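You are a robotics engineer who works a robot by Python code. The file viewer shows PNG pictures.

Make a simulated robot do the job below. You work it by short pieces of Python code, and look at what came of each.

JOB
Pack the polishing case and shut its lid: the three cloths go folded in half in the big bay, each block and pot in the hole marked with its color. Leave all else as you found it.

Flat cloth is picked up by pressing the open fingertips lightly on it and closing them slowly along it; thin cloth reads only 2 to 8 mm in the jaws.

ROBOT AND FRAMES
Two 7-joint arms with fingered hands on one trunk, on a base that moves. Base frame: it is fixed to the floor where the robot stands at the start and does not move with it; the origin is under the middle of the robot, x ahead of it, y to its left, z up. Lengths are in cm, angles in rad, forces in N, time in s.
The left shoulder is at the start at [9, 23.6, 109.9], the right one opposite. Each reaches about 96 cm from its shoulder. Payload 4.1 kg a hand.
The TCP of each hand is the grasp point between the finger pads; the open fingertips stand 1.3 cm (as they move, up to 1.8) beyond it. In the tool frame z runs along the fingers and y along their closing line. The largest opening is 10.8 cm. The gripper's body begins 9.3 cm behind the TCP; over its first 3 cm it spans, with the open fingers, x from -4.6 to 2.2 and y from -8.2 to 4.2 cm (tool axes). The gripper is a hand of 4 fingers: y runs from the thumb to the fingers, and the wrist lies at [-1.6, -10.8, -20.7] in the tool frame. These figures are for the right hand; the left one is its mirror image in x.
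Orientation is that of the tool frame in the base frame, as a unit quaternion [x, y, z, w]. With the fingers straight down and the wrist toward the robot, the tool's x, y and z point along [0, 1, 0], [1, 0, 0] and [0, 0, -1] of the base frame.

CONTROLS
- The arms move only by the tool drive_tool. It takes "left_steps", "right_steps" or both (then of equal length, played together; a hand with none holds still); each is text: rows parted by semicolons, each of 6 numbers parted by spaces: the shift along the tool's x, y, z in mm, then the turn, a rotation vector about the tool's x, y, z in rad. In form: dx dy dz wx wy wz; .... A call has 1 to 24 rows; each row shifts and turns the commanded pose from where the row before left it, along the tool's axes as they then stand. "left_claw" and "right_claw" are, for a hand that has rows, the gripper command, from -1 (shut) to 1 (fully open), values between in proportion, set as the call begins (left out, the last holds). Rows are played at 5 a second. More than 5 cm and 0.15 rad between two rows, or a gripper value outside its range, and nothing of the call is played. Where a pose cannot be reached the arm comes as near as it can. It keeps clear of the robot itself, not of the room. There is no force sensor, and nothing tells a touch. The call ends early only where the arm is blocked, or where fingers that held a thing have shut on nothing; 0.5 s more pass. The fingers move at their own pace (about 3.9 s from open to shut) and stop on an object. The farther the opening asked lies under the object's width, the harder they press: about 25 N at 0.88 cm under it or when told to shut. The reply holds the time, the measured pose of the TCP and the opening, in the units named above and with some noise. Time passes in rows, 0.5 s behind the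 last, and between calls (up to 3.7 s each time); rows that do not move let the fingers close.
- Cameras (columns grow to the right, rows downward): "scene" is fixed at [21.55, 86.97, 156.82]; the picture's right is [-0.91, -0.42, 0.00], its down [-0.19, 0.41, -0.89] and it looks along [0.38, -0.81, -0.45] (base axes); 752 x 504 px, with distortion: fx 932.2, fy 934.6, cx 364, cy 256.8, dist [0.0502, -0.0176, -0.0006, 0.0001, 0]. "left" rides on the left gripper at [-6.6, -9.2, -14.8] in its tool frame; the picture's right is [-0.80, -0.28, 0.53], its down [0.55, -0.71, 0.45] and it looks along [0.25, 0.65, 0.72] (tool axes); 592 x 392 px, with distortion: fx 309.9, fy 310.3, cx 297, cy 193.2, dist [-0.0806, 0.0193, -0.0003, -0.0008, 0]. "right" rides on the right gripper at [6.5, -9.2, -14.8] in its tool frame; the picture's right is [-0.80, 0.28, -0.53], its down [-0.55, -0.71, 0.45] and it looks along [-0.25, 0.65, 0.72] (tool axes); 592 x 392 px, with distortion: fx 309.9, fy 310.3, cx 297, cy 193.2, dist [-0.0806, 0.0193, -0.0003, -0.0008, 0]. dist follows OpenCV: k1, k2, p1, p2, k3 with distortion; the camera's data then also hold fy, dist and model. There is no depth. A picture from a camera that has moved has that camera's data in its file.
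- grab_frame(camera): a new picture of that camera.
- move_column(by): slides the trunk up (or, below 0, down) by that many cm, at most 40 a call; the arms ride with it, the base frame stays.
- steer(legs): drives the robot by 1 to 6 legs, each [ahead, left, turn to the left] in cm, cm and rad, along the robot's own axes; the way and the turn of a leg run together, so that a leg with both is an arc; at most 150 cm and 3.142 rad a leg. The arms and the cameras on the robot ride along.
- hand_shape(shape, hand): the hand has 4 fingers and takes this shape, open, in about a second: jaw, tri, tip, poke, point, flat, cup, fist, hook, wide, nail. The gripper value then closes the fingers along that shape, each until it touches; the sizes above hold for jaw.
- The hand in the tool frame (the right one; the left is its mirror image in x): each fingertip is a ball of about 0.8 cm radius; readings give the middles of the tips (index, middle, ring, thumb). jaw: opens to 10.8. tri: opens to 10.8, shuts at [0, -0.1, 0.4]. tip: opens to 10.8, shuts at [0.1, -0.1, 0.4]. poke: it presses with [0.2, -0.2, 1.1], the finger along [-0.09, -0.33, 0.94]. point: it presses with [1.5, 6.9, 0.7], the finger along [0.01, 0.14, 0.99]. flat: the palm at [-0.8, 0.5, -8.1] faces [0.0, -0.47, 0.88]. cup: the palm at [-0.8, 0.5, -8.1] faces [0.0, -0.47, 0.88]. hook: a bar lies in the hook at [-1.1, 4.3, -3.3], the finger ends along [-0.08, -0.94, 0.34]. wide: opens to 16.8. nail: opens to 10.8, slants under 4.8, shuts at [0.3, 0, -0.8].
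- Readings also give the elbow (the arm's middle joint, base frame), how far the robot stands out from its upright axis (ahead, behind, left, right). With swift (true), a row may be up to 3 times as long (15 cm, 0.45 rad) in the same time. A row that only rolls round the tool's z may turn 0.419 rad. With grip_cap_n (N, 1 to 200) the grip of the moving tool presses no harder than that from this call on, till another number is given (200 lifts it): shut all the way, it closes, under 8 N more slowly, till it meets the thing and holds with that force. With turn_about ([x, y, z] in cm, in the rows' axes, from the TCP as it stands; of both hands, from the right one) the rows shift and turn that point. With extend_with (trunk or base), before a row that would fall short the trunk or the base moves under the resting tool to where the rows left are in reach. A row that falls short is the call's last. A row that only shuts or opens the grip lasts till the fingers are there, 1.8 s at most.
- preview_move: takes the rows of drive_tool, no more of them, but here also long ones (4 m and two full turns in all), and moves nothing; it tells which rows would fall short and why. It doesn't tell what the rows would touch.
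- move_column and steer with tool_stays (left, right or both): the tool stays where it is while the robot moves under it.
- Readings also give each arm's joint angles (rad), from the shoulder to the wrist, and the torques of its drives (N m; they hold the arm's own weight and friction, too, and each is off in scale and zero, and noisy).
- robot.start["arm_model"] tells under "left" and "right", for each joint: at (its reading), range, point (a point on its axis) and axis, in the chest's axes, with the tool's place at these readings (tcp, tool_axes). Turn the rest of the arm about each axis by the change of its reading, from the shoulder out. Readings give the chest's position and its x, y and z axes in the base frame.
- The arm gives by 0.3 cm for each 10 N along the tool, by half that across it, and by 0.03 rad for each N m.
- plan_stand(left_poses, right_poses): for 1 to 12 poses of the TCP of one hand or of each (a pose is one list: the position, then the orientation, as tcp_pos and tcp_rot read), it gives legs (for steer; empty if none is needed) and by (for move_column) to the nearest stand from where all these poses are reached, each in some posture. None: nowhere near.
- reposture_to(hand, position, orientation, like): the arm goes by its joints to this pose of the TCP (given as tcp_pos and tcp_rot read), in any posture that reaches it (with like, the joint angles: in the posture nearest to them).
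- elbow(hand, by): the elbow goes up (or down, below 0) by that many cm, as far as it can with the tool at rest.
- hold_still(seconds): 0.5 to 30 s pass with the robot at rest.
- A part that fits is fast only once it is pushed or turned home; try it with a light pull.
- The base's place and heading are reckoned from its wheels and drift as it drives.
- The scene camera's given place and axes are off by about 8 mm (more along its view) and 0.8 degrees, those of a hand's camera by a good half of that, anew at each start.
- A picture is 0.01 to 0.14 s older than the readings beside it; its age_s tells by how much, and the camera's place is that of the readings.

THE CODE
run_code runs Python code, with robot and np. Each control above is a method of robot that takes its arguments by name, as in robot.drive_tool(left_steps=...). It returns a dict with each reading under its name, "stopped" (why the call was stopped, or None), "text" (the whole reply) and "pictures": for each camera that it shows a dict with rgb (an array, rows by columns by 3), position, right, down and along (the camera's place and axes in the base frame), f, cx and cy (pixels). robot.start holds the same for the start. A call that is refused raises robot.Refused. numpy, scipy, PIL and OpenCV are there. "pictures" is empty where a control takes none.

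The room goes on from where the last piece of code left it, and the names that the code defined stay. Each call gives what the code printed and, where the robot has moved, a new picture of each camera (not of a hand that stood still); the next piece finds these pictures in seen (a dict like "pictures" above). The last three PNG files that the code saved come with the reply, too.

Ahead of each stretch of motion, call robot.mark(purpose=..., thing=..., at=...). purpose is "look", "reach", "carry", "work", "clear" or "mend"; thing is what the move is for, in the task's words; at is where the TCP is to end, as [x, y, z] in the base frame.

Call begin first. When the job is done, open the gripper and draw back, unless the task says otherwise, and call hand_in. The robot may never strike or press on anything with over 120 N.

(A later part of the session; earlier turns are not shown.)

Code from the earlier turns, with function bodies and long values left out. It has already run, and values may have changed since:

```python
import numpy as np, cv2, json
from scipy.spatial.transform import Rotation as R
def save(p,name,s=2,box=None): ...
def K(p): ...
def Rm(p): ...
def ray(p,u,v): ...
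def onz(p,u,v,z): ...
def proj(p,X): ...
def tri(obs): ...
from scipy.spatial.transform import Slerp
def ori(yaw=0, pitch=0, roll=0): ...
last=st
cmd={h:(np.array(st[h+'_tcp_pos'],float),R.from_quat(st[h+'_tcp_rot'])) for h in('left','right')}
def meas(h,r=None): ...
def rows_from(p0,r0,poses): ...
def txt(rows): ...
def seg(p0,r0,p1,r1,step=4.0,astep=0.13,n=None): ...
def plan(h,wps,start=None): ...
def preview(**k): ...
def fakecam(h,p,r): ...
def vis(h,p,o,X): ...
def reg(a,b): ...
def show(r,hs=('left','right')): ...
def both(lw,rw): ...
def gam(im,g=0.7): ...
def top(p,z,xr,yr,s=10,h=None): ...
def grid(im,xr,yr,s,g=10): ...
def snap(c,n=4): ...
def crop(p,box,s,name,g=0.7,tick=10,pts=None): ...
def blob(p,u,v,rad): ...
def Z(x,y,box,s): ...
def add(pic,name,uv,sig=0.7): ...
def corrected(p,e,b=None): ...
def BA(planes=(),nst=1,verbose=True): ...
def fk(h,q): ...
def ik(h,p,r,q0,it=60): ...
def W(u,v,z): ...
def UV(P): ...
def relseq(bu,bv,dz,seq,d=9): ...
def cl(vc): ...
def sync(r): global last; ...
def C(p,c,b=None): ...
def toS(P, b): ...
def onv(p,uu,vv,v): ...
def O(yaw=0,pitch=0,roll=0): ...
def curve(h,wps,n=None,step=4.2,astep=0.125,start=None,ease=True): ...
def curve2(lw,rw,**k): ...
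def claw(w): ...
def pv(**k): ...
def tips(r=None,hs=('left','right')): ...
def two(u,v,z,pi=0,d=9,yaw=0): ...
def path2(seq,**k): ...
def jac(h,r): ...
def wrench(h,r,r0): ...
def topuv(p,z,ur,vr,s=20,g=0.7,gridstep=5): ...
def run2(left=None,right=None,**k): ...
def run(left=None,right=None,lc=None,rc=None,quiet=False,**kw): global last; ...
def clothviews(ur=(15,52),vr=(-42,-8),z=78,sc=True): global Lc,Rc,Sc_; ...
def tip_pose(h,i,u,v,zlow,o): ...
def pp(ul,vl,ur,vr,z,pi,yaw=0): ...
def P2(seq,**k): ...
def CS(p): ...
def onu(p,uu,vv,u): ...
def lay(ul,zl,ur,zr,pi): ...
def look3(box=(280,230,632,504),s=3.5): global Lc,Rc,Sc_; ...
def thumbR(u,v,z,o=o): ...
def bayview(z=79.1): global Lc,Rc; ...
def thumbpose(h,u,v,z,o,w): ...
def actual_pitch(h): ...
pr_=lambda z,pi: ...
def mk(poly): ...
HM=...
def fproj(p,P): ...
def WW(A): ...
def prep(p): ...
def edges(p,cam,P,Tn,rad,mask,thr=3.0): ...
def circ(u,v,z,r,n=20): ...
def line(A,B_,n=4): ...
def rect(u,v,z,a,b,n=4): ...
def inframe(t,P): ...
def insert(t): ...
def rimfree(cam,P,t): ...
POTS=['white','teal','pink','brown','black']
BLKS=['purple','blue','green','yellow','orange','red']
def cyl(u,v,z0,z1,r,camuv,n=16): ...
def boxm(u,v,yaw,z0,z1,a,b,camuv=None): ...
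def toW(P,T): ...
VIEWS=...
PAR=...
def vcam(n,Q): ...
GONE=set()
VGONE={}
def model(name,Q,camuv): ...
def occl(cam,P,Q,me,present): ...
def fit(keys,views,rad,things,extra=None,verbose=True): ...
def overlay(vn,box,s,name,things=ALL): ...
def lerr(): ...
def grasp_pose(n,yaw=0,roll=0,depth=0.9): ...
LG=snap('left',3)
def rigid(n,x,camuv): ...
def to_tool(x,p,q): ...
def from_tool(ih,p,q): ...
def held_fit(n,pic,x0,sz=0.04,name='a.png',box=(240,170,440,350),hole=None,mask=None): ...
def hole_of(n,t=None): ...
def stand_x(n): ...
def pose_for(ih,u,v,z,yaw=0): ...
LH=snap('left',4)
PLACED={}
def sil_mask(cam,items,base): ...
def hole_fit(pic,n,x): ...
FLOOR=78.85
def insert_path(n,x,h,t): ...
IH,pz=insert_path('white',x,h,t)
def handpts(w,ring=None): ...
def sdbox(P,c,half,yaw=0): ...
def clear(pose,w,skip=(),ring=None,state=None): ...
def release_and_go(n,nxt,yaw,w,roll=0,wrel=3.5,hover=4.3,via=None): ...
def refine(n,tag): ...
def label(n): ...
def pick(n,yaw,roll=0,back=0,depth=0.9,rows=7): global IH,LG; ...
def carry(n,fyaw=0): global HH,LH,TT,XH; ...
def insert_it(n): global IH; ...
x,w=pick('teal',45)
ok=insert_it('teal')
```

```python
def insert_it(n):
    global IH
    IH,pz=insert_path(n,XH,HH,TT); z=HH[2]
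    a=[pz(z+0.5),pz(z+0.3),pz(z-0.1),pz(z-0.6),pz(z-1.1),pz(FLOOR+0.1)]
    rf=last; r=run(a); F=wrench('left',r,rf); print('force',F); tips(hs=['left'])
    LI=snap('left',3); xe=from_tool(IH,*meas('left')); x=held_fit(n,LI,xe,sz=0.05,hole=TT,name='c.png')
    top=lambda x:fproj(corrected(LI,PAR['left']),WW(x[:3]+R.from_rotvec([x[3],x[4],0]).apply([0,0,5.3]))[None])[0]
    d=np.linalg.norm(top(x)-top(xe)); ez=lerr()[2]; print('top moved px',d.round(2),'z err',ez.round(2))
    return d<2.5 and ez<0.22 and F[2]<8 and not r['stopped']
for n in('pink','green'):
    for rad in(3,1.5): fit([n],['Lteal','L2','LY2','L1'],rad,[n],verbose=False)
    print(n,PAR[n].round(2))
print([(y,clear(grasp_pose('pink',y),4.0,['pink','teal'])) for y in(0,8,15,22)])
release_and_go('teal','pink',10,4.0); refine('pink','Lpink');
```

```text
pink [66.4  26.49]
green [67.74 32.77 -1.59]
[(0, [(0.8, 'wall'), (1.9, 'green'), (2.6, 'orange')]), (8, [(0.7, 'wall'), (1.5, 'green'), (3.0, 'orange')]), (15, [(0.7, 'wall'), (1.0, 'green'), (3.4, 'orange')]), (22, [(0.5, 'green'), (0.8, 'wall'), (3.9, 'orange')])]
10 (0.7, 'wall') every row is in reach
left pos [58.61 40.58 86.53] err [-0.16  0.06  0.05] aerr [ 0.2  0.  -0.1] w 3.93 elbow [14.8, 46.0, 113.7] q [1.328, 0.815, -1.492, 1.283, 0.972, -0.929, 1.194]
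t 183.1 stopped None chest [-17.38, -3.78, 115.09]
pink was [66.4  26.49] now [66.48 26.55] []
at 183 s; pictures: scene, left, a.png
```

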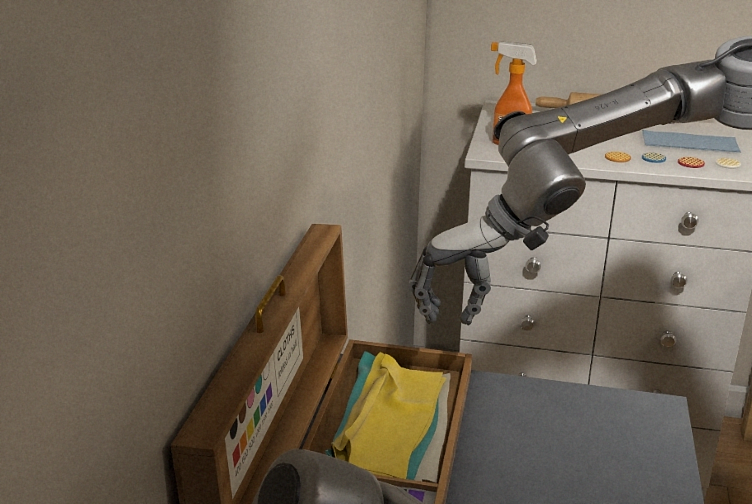

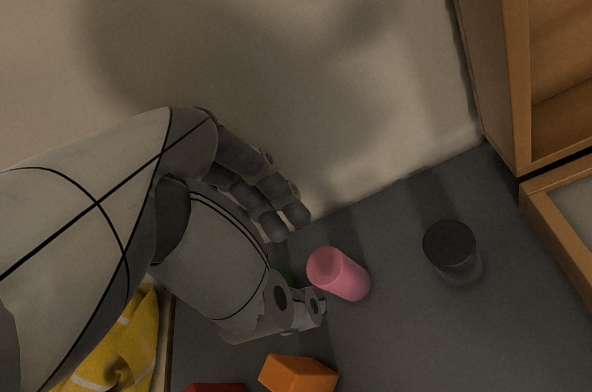

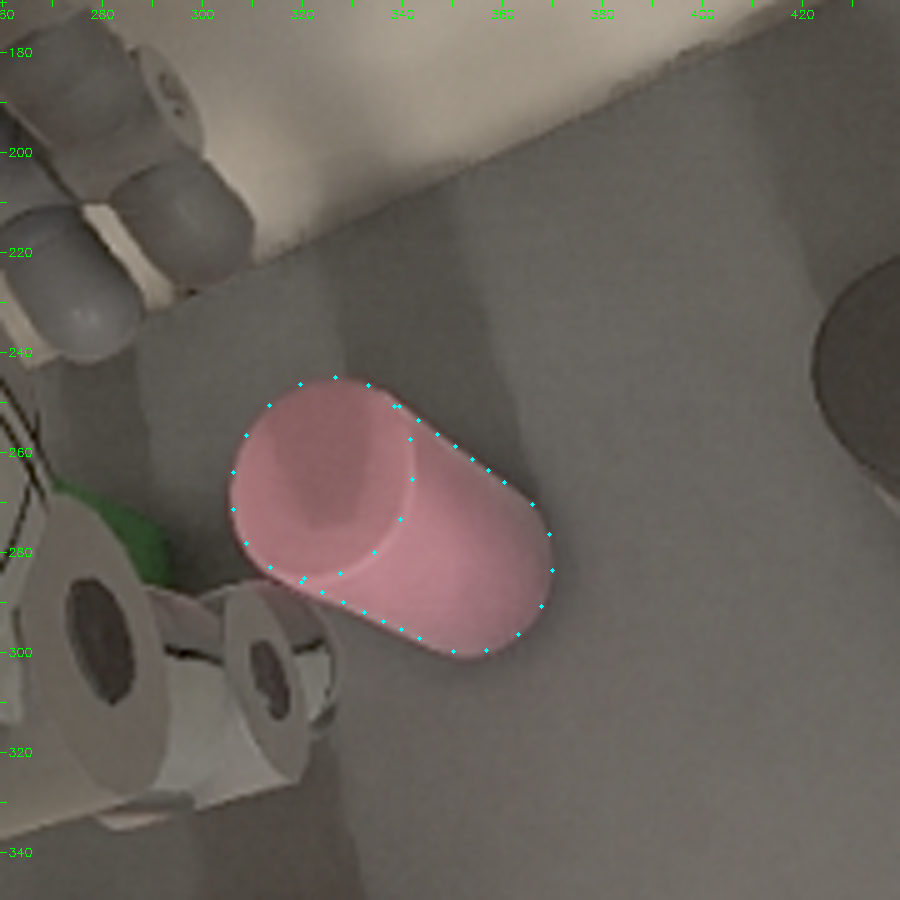

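```python
x,w=pick('pink',10,back=0.05,rows=6)
assert 1.5<w<2.8
carry('pink')
```

```text
at [66.36 26.47 82.14] want [66.42 26.44 82.18]
left w 2.01 tips [[-0.89, 1.77, 0.38], [0.98, 1.56, 0.37], [2.89, 1.09, 0.01], [0.12, -1.94, 0.27]] low z [80.97 80.98 81.35 81.08] tau [29.73, 10.81, 10.42, -0.91, -1.58, 0.24, 0.11]
pink bottom [66.32 26.51 77.95] tilt [ 0.3 -0.5] yaw 10.0 res 0.17 25
12 (1.3, 'wall') every row is in reach
foot clearance 1.37
left pos [60.7  16.16 85.77] err [-0.14  0.05 -0.  ] aerr [0.1 0.1 0.2] w 2.04 elbow [21.5, 34.3, 112.2] q [1.412, 0.471, -1.503, 1.267, 0.908, -1.059, 1.33]
t 190.7 stopped None chest [-17.35, -3.87, 114.97]
left w 2.04 tips [[-0.89, 1.77, 0.38], [0.98, 1.56, 0.37], [2.89, 1.09, 0.01], [0.12, -1.94, 0.27]] low z [84.57 84.58 84.95 84.72] tau [31.09, 8.32, 10.29, -1.11, -1.75, 0.15, 0.03]
expected [62.69  2.22 81.57]
pink bottom [62.68  2.23 81.56] tilt [0.  0.9] yaw 0.2 res 0.16 25
hole [62.67  2.29 80.57] shift [-0.    0.02] 86
at 191 s; pictures: scene, left, a.png, b.png
```

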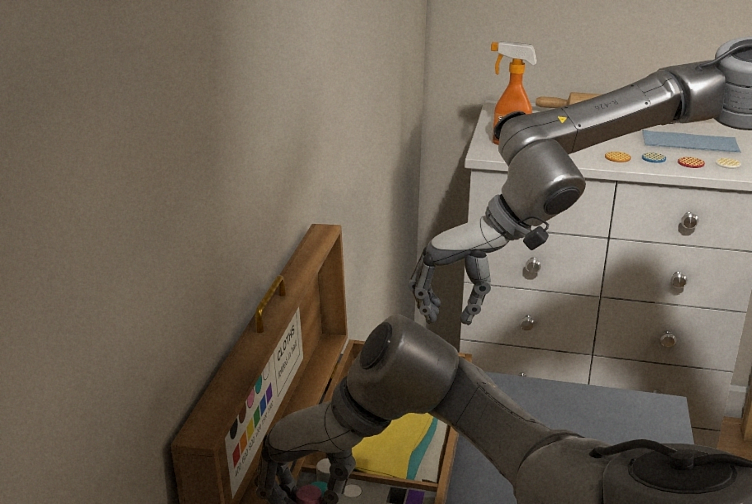

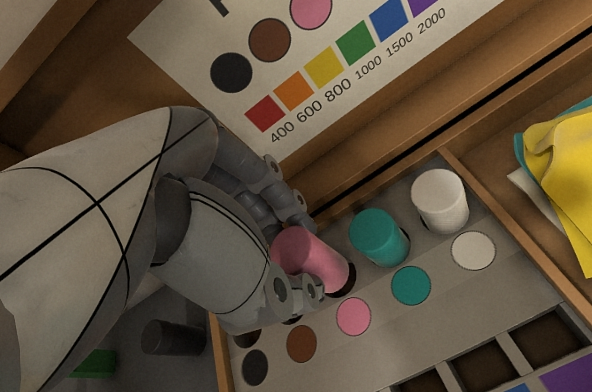

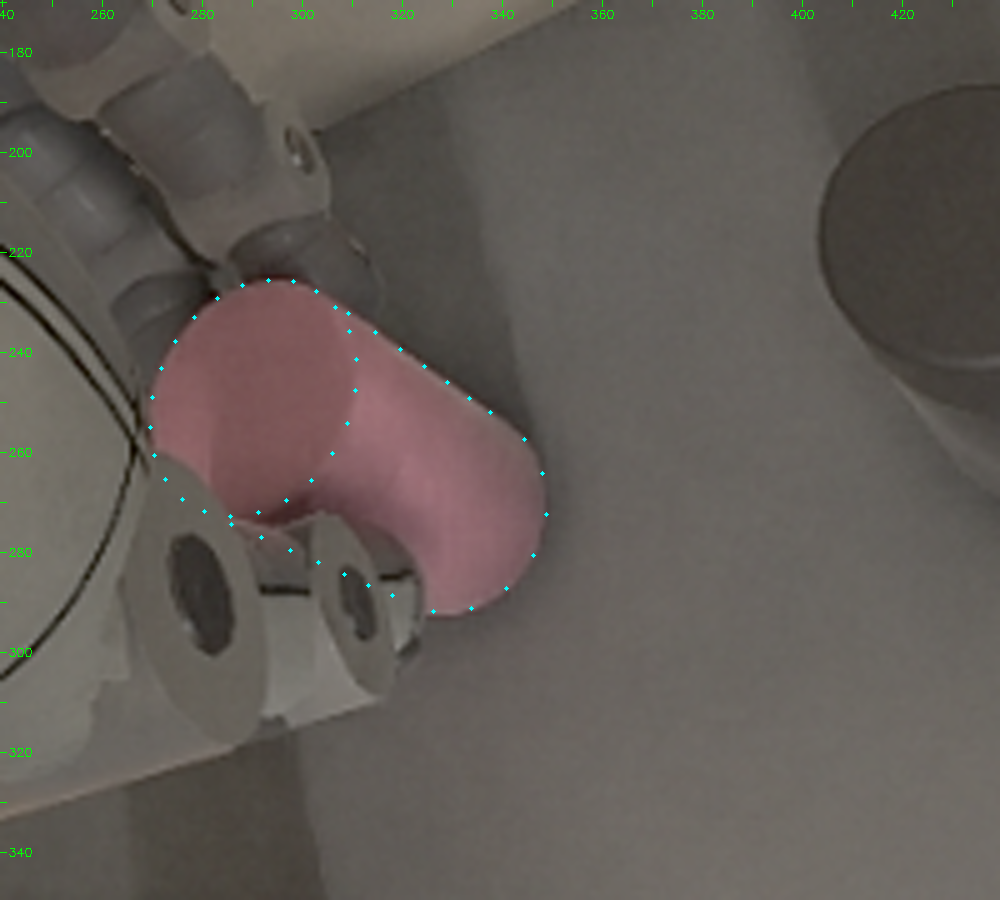

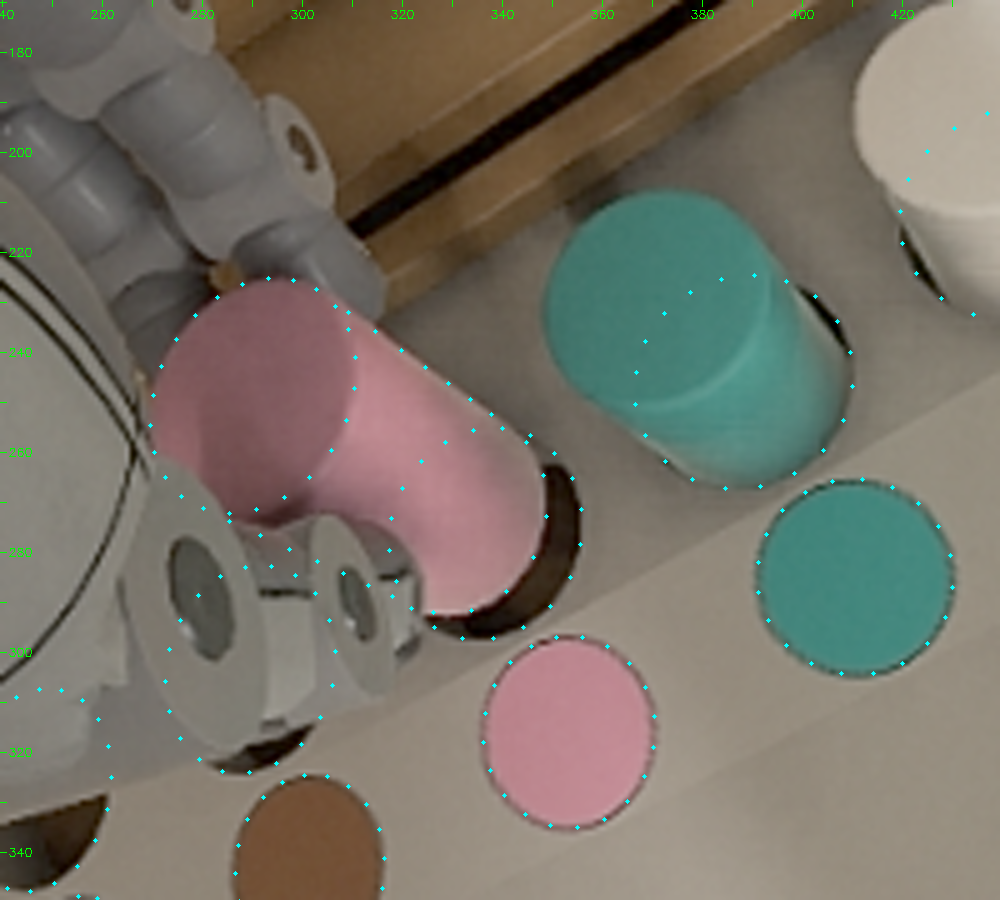

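```python
ok=insert_it('pink'); print(ok)
if ok:
    release_and_go('pink','brown',-25,4.4); refine('brown','Lbrown')
```

```text
left pos [60.61 16.28 83.11] err [-0.14  0.13 -0.06] aerr [0.5 0.2 0.2] w 2.06 elbow [21.2, 34.2, 110.4] q [1.37, 0.456, -1.517, 1.25, 0.845, -1.031, 1.358]
t 192.4 stopped None chest [-17.35, -3.87, 114.97]
force [ 3.41 -0.35  0.01  0.06  0.64 -0.05]
left w 2.06 tips [[-0.89, 1.77, 0.38], [0.98, 1.56, 0.37], [2.89, 1.09, 0.01], [0.12, -1.94, 0.27]] low z [81.93 81.95 82.33 82.03] tau [29.97, 7.88, 10.68, -0.2, -1.87, 0.08, 0.06]
pink bottom [62.56  2.32 78.91] tilt [-0.3  1. ] yaw 0.2 res 0.22 23
top moved px 0.28 z err -0.06
True
10 (2.4, 'pink') every row is in reach
left pos [40.13 42.91 86.57] err [-0.2   0.06  0.09] aerr [0.  0.2 0. ] w 4.17 elbow [-1.2, 57.1, 118.9] q [1.236, 1.339, -1.555, 1.915, 1.075, -0.581, 0.702]
t 198.0 stopped None chest [-17.47, -3.73, 115.09]
brown was [48.99 32.82] now [49.07 32.87] []
at 198 s; pictures: scene, left, c.png, a.png
```

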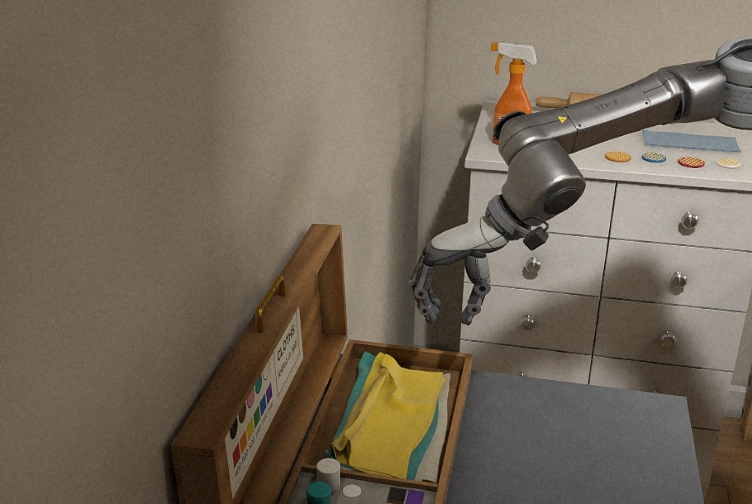

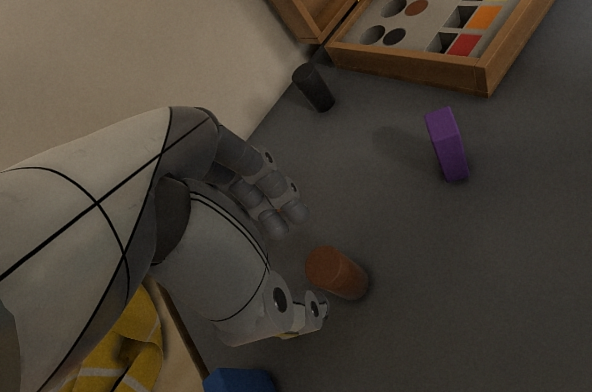

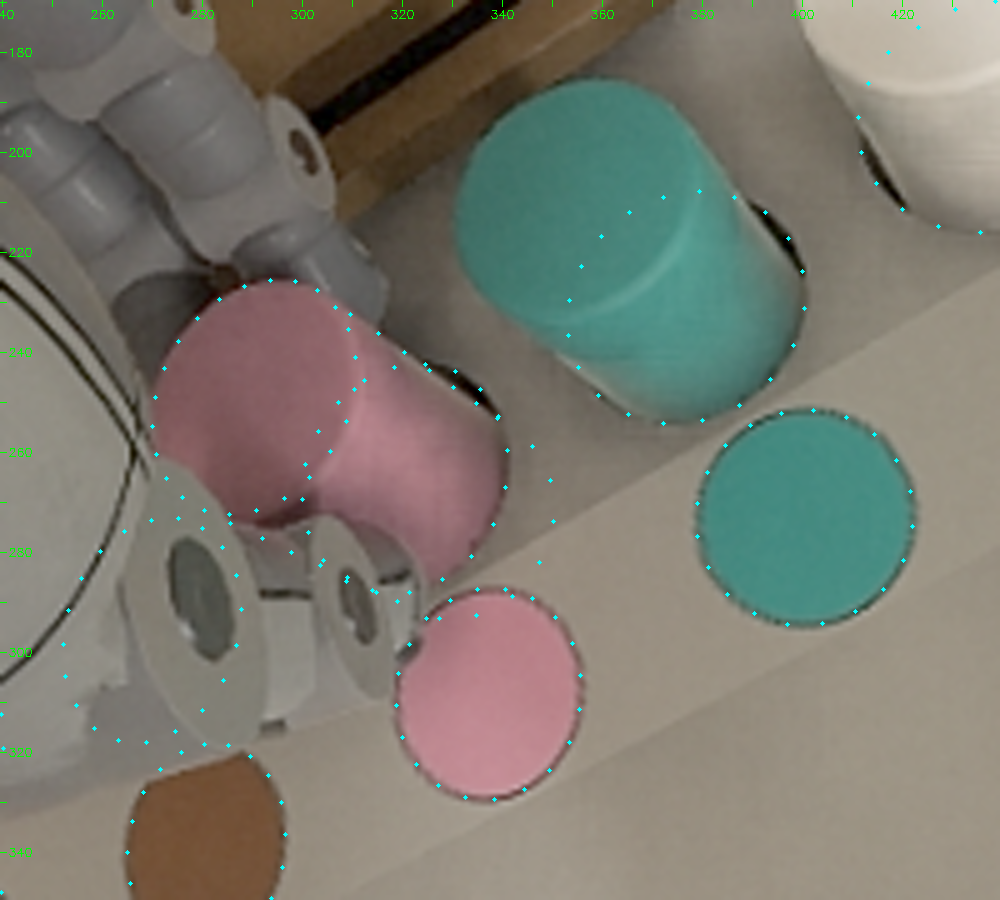

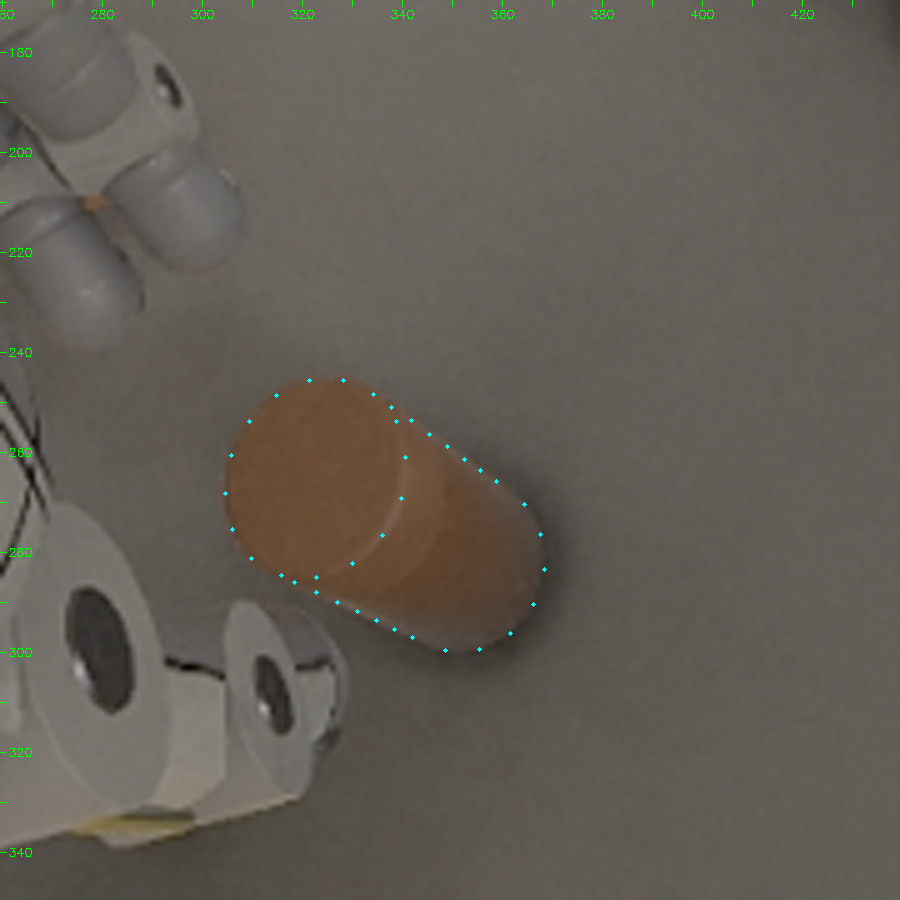

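```python
import inspect
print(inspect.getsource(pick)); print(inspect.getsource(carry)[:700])
x,w=pick('brown',-25); assert 1.5<w<2.8; carry('brown')
```

```text
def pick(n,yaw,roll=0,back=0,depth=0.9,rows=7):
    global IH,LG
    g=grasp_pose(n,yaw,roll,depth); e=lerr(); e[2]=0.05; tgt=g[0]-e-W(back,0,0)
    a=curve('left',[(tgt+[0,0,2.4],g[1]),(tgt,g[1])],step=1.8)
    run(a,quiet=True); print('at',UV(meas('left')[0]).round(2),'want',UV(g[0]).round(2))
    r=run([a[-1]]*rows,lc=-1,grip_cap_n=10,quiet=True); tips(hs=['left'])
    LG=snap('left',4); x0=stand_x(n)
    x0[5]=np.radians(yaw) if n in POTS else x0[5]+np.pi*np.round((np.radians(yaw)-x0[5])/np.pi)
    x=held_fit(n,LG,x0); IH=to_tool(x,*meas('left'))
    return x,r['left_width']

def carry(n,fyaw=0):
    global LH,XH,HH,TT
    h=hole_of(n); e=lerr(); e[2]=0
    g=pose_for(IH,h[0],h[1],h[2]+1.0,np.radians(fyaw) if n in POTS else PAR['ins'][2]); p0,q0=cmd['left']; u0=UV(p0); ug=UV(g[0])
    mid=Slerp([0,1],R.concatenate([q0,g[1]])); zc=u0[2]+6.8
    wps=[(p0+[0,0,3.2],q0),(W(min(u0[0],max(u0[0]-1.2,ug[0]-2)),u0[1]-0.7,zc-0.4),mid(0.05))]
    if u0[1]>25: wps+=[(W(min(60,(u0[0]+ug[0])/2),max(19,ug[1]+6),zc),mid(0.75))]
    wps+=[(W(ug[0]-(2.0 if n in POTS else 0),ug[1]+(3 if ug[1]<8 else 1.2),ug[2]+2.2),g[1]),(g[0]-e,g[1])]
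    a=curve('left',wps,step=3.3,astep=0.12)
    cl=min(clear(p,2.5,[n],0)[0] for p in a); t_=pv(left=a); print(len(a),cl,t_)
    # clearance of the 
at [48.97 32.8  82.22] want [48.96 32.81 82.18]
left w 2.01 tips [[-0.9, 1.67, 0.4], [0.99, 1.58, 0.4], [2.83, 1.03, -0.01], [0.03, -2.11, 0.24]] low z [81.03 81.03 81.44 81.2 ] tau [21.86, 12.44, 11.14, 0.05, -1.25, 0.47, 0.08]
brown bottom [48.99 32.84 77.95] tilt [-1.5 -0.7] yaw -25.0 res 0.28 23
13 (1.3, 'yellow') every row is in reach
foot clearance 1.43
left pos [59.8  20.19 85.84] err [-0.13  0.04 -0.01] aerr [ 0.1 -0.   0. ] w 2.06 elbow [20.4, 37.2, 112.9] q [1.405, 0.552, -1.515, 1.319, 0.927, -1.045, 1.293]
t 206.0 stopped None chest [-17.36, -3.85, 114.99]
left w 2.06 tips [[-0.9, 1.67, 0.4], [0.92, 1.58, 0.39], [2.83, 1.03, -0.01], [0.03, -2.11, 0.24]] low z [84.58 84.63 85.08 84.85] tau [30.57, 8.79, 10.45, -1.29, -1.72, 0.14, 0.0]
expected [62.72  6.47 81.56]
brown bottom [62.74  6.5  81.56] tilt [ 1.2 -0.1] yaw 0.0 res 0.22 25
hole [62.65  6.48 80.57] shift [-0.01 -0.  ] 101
at 206 s; pictures: scene, left, a.png, b.png
```

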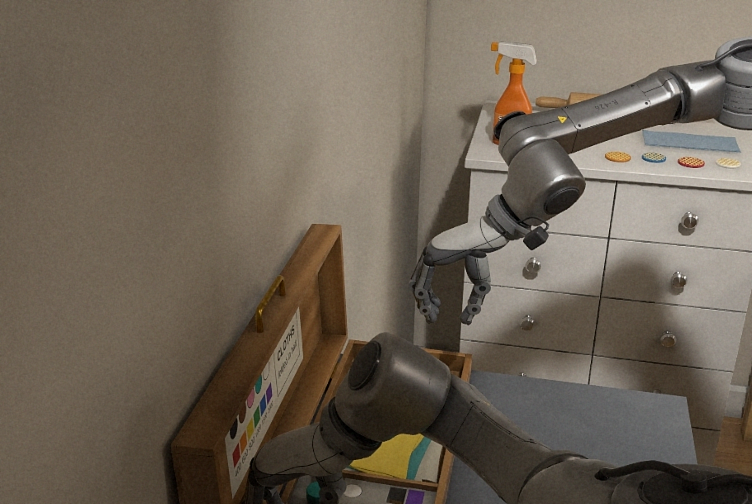

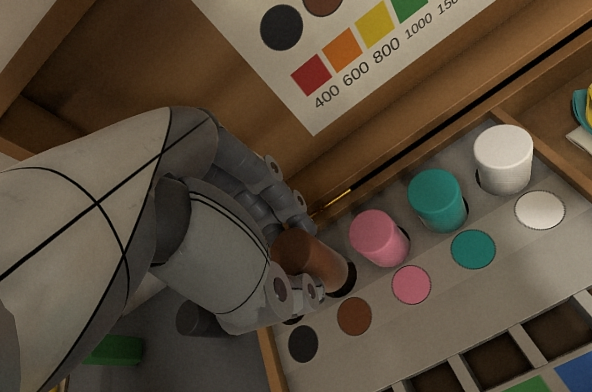

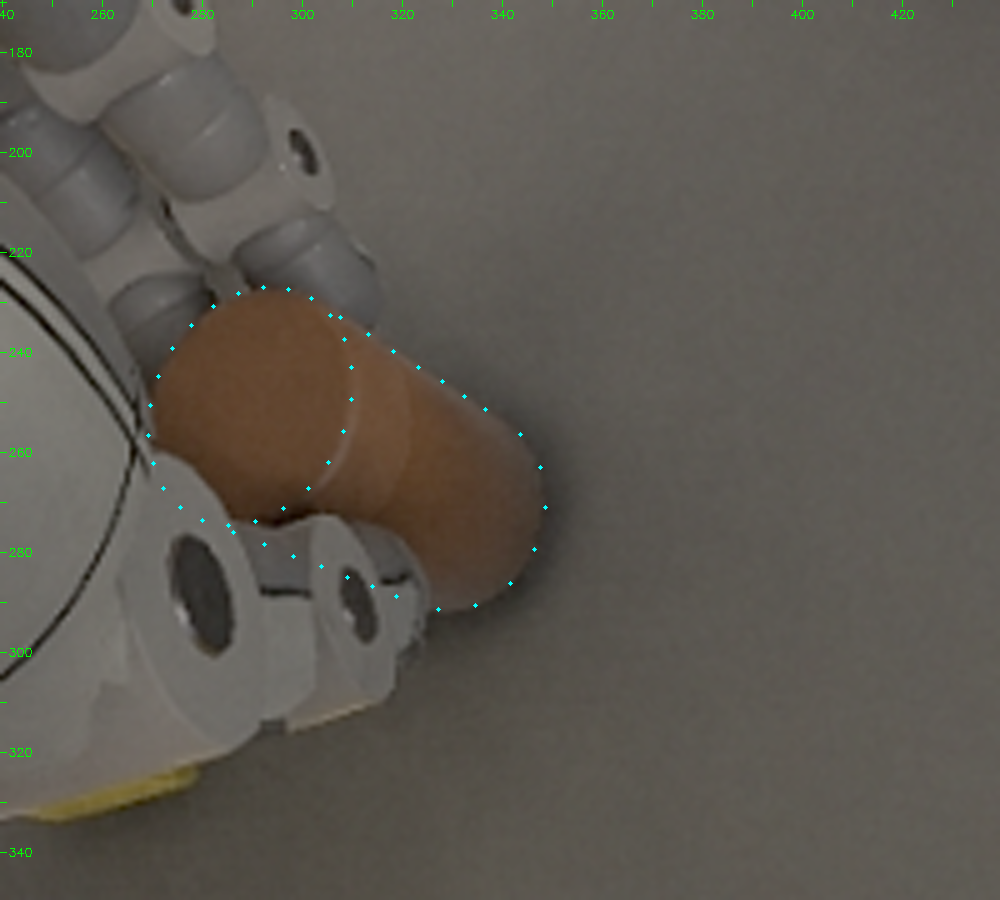

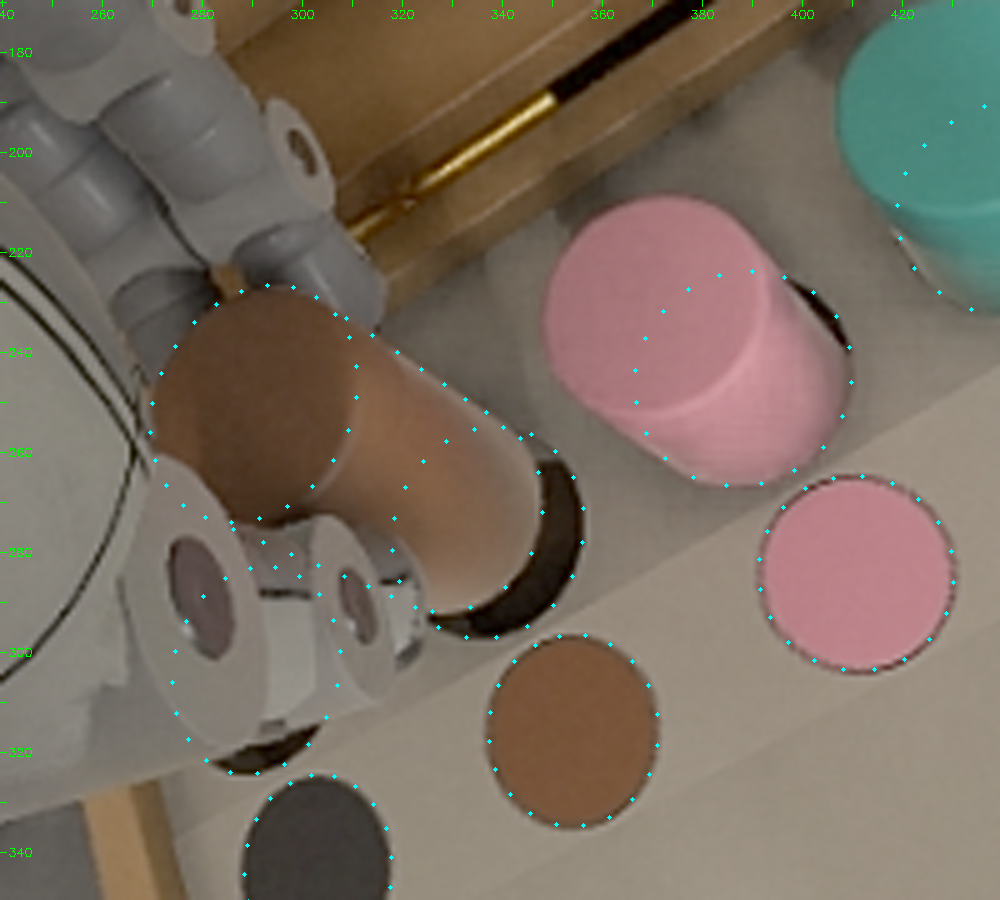

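```python
ok=insert_it('brown')
print(ok)
if ok:
    release_and_go('brown','black',15,4.4); refine('black','Lblack')
```

```text
left pos [59.64 20.25 83.2 ] err [-0.19  0.05 -0.04] aerr [ 0.2  0.2 -0.1] w 2.06 elbow [20.2, 37.1, 111.5] q [1.37, 0.539, -1.532, 1.295, 0.904, -0.997, 1.311]
t 207.7 stopped None chest [-17.35, -3.85, 115.14]
force [ 6.43 -1.92 -2.68  0.43  0.73  0.05]
left w 2.06 tips [[-0.9, 1.67, 0.4], [0.92, 1.58, 0.39], [2.83, 1.03, -0.01], [0.03, -2.11, 0.24]] low z [81.95 81.97 82.38 82.22] tau [30.71, 9.58, 10.86, 0.11, -1.69, 0.11, 0.09]
brown bottom [62.82  6.63 78.79] tilt [ 0.8 -1.7] yaw -0.1 res 0.3 21
top moved px 0.22 z err -0.04
True
7 (1.9, 'wall') every row is in reach
left pos [58.9  32.76 86.54] err [-0.23  0.05  0.06] aerr [ 0.1  0.4 -0. ] w 4.32 elbow [17.2, 42.6, 113.3] q [1.346, 0.705, -1.485, 1.326, 0.892, -1.089, 1.407]
t 212.0 stopped None chest [-17.37, -3.83, 115.55]
black was [64.99 18.8 ] now [65.01 18.83] []
at 212 s; pictures: scene, left, c.png, a.png
```

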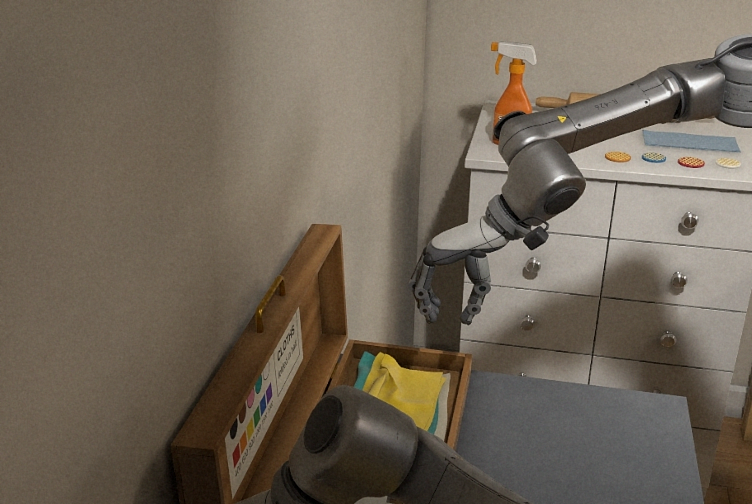

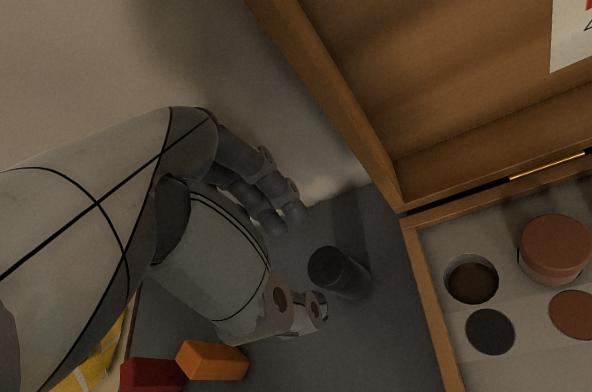

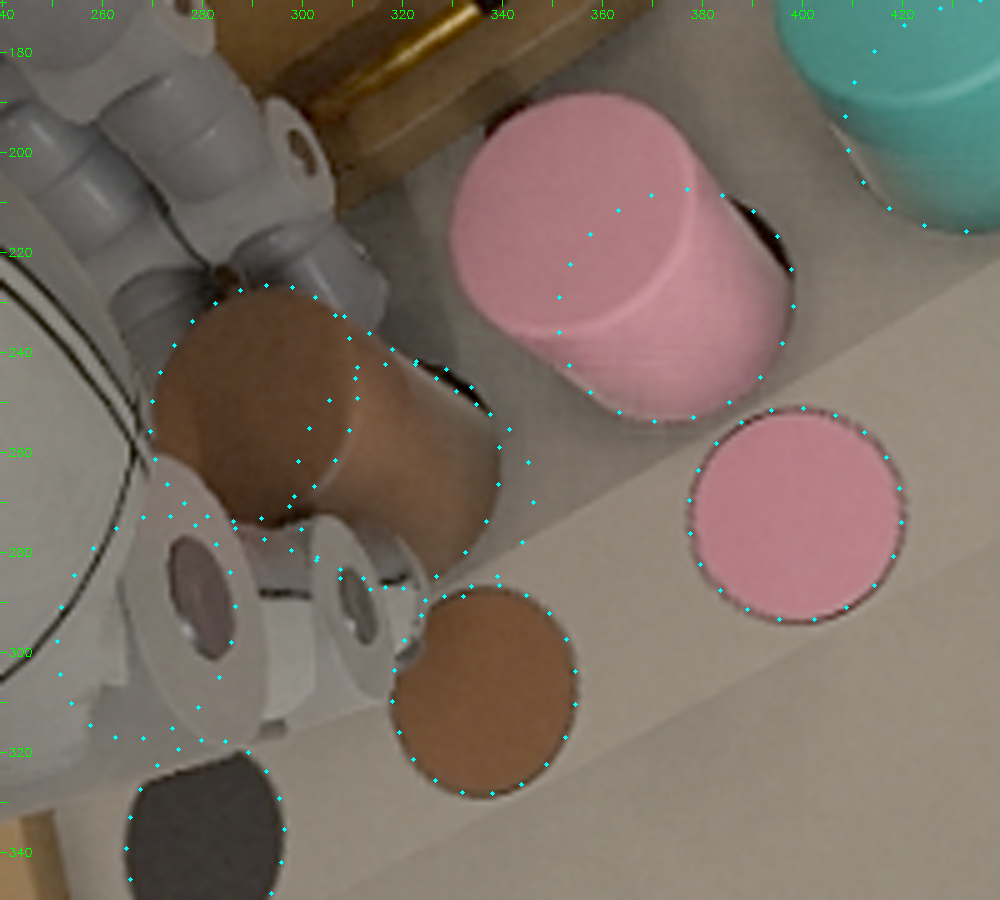

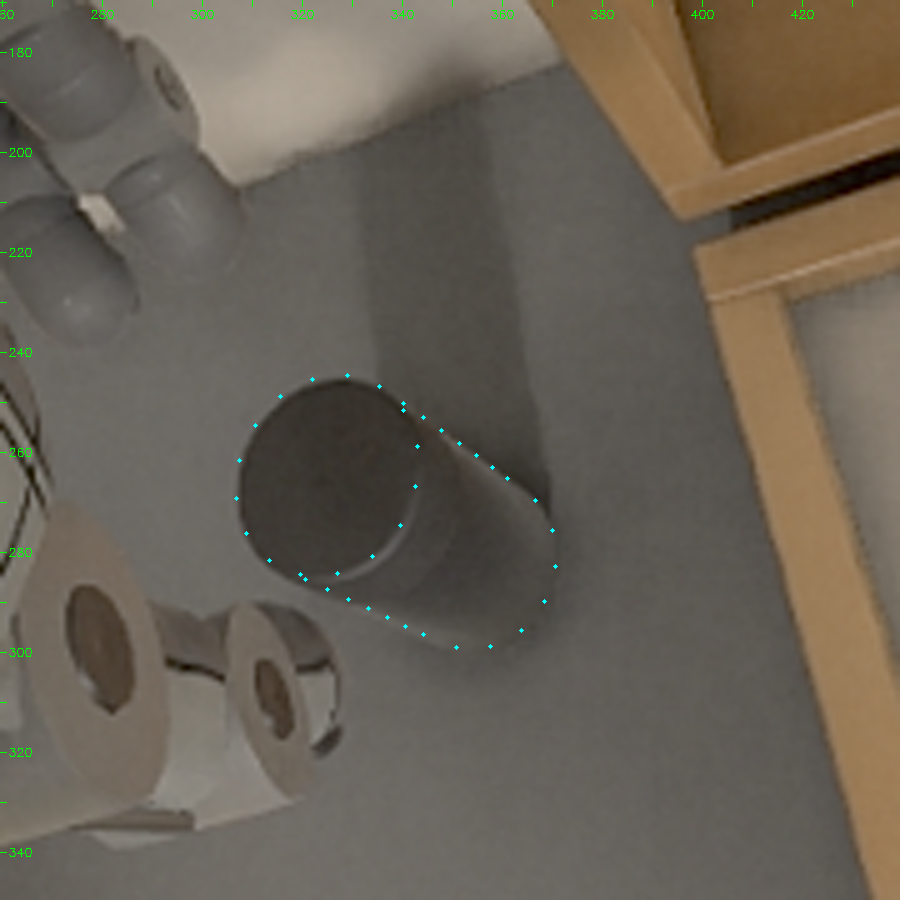

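```python
x,w=pick('black',15); print(w)
h=hole_of('black')
for fy in (0,-10,-20,-30,-40,-50):
    g=pose_for(IH,h[0],h[1],FLOOR,np.radians(fy)); g1=pose_for(IH,h[0],h[1],h[2]+1,np.radians(fy))
    print(fy,clear(g,2.1,['black'],0),clear(g,3.5,['black']),clear(g1,2.1,['black'],0),pv(left=[g]))
```

```text
at [64.99 18.71 82.19] want [64.96 18.71 82.18]
left w 2.12 tips [[-0.76, 1.72, 0.33], [1.03, 1.58, 0.41], [2.87, 1.2, -0.09], [0.02, -2.04, 0.33]] low z [81.03 80.96 81.47 81.05] tau [29.61, 9.59, 10.19, -0.29, -1.71, 0.06, 0.12]
black bottom [64.88 18.81 77.96] tilt [1.5 1. ] yaw 15.0 res 0.19 23
2.12
0 [(0.5, 'case'), (0.7, 'lidL'), (1.5, 'lidB')] [(-0.2, 'lidL'), (0.5, 'case'), (1.0, 'lidB')] [(0.7, 'lidL'), (2.0, 'brown'), (3.2, 'case')] every row is in reach
-10 [(0.5, 'case'), (1.1, 'lidL'), (1.3, 'brown')] [(-0.7, 'lidL'), (0.5, 'case'), (0.9, 'lidB')] [(1.1, 'lidL'), (1.7, 'brown'), (3.2, 'case')] every row is in reach
-20 [(0.5, 'case'), (0.7, 'lidL'), (0.9, 'brown')] [(-0.2, 'lidL'), (0.5, 'case'), (0.8, 'lidB')] [(0.7, 'lidL'), (1.4, 'brown'), (3.2, 'case')] every row is in reach
-30 [(0.5, 'case'), (0.6, 'brown'), (0.6, 'lidL')] [(0.4, 'lidL'), (0.5, 'case'), (0.6, 'brown')] [(0.6, 'lidL'), (1.2, 'brown'), (2.8, 'lidT')] every row is in reach
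-40 [(0.1, 'brown'), (0.5, 'case'), (0.6, 'lidL')] [(0.1, 'brown'), (0.5, 'case'), (0.6, 'lidB')] [(0.6, 'lidL'), (1.0, 'brown'), (2.6, 'lidT')] every row is in reach
-50 [(-0.4, 'brown'), (0.4, 'lidL'), (0.5, 'case')] [(-0.4, 'brown'), (0.4, 'lidL'), (0.5, 'case')] [(0.4, 'lidL'), (0.9, 'brown'), (2.4, 'lidT')] every row is in reach
at 217 s; pictures: scene, left, a.png
```

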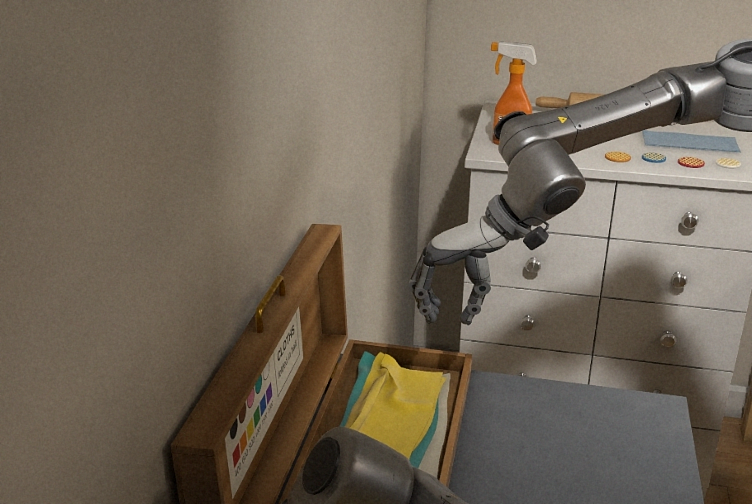

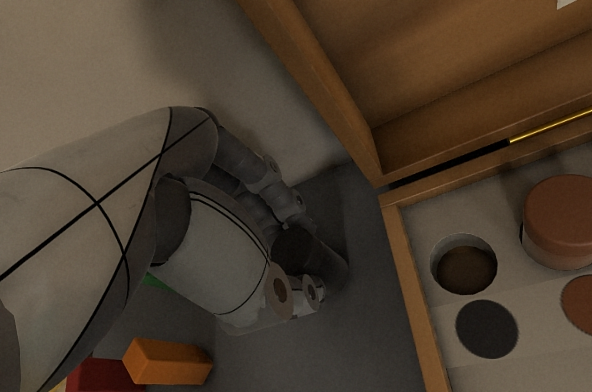

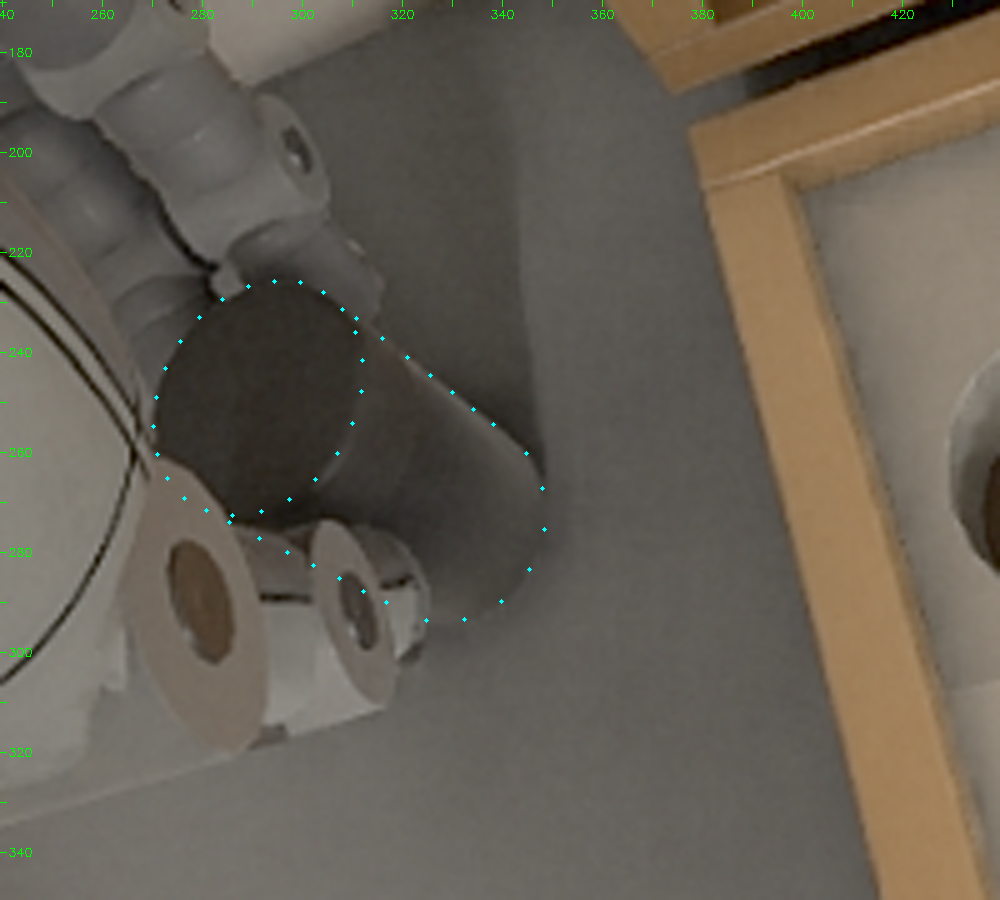

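```python
def carry2(n,mk,fyaw=0,step=3.3,astep=0.12,go=True):
    global LH,XH,HH,TT
    h=hole_of(n); e=lerr(); e[2]=0
    g=pose_for(IH,h[0],h[1],h[2]+1.0,np.radians(fyaw) if n in POTS else PAR['ins'][2]); p0,q0=cmd['left']
    mid=Slerp([0,1],R.concatenate([q0,g[1]]))
    wps=mk(UV(p0),UV(g[0]),mid)+[(g[0]-e,g[1])]
    a=curve('left',wps,step=step,astep=astep)
    dense=curve('left',wps,step=1,astep=0.04)
    cl=min(clear(p,2.3 if n in POTS else 1.7,[n],0)[0] for p in dense); t_=pv(left=a); print(len(a),cl,t_)
    m=9
    for p in dense:
        xb=from_tool(IH,*p)
        for k in POTS+BLKS:
            if k==n: continue
            c=PLACED[k][:2] if k in PLACED else PAR[k][:2]; top=(FLOOR if k in PLACED else 78)+(5.15 if k in POTS else 5.65)
            m=min(m,max(np.linalg.norm(xb[:2]-c)-(2.9 if k not in PLACED else 2.7),xb[2]-top))
        if 47<xb[0]<69 and xb[1]<15 and ((xb[1]>11.1 or xb[0]<51.3) and np.linalg.norm(xb[:2]-h[:2])>0.4): m=min(m,xb[2]-81.35)
    print('foot clearance',round(m,2))
    if not go: return a
    assert cl[0]>0.1 and t_.startswith('every') and m>0.4
    robot.mark(purpose='carry',thing=label(n),at=(g[0]-[0,0,h[2]+1-FLOOR]).round(1).tolist())
    run(a); tips(hs=['left'])
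    LH=snap('left',4); xe=from_tool(IH,*meas('left')); print('expected',xe[:3].round(2))
    XH=held_fit(n,LH,xe,hole=PAR['ins'],name='b.png'); HH,TT=hole_fit(LH,n,XH)
mk=lambda u0,ug,mid:[(W(u0[0]-0.5,u0[1],u0[2]+2.2),mid(0.02)),(W(62.2,16.8,87.0),mid(0.35)),(W(61.8,11.8,87.2),mid(0.95))]
carry2('black',mk,-30)
```

```text
9 (0.5, 'lidL') every row is in reach
foot clearance 1.25
left pos [58.8  24.33 85.74] err [-0.13  0.03 -0.05] aerr [ 0.2  0.2 -0.1] w 2.07 elbow [17.4, 42.5, 113.6] q [1.372, 0.71, -1.485, 1.346, 1.248, -0.702, 0.571]
t 218.9 stopped None chest [-17.34, -3.82, 114.88]
left w 2.07 tips [[-0.89, 1.7, 0.42], [1.03, 1.58, 0.41], [2.87, 1.2, -0.09], [0.02, -2.04, 0.33]] low z [84.54 84.51 84.97 84.61] tau [30.0, 9.59, 11.73, -0.63, -1.47, 0.63, 0.11]
expected [62.66 10.64 81.52]
black bottom [62.65 10.76 81.52] tilt [ 1. -0.] yaw -30.1 res 0.16 25
hole [62.74 10.71 80.57] shift [0.09 0.03] 213
at 219 s; pictures: scene, left, b.png
```

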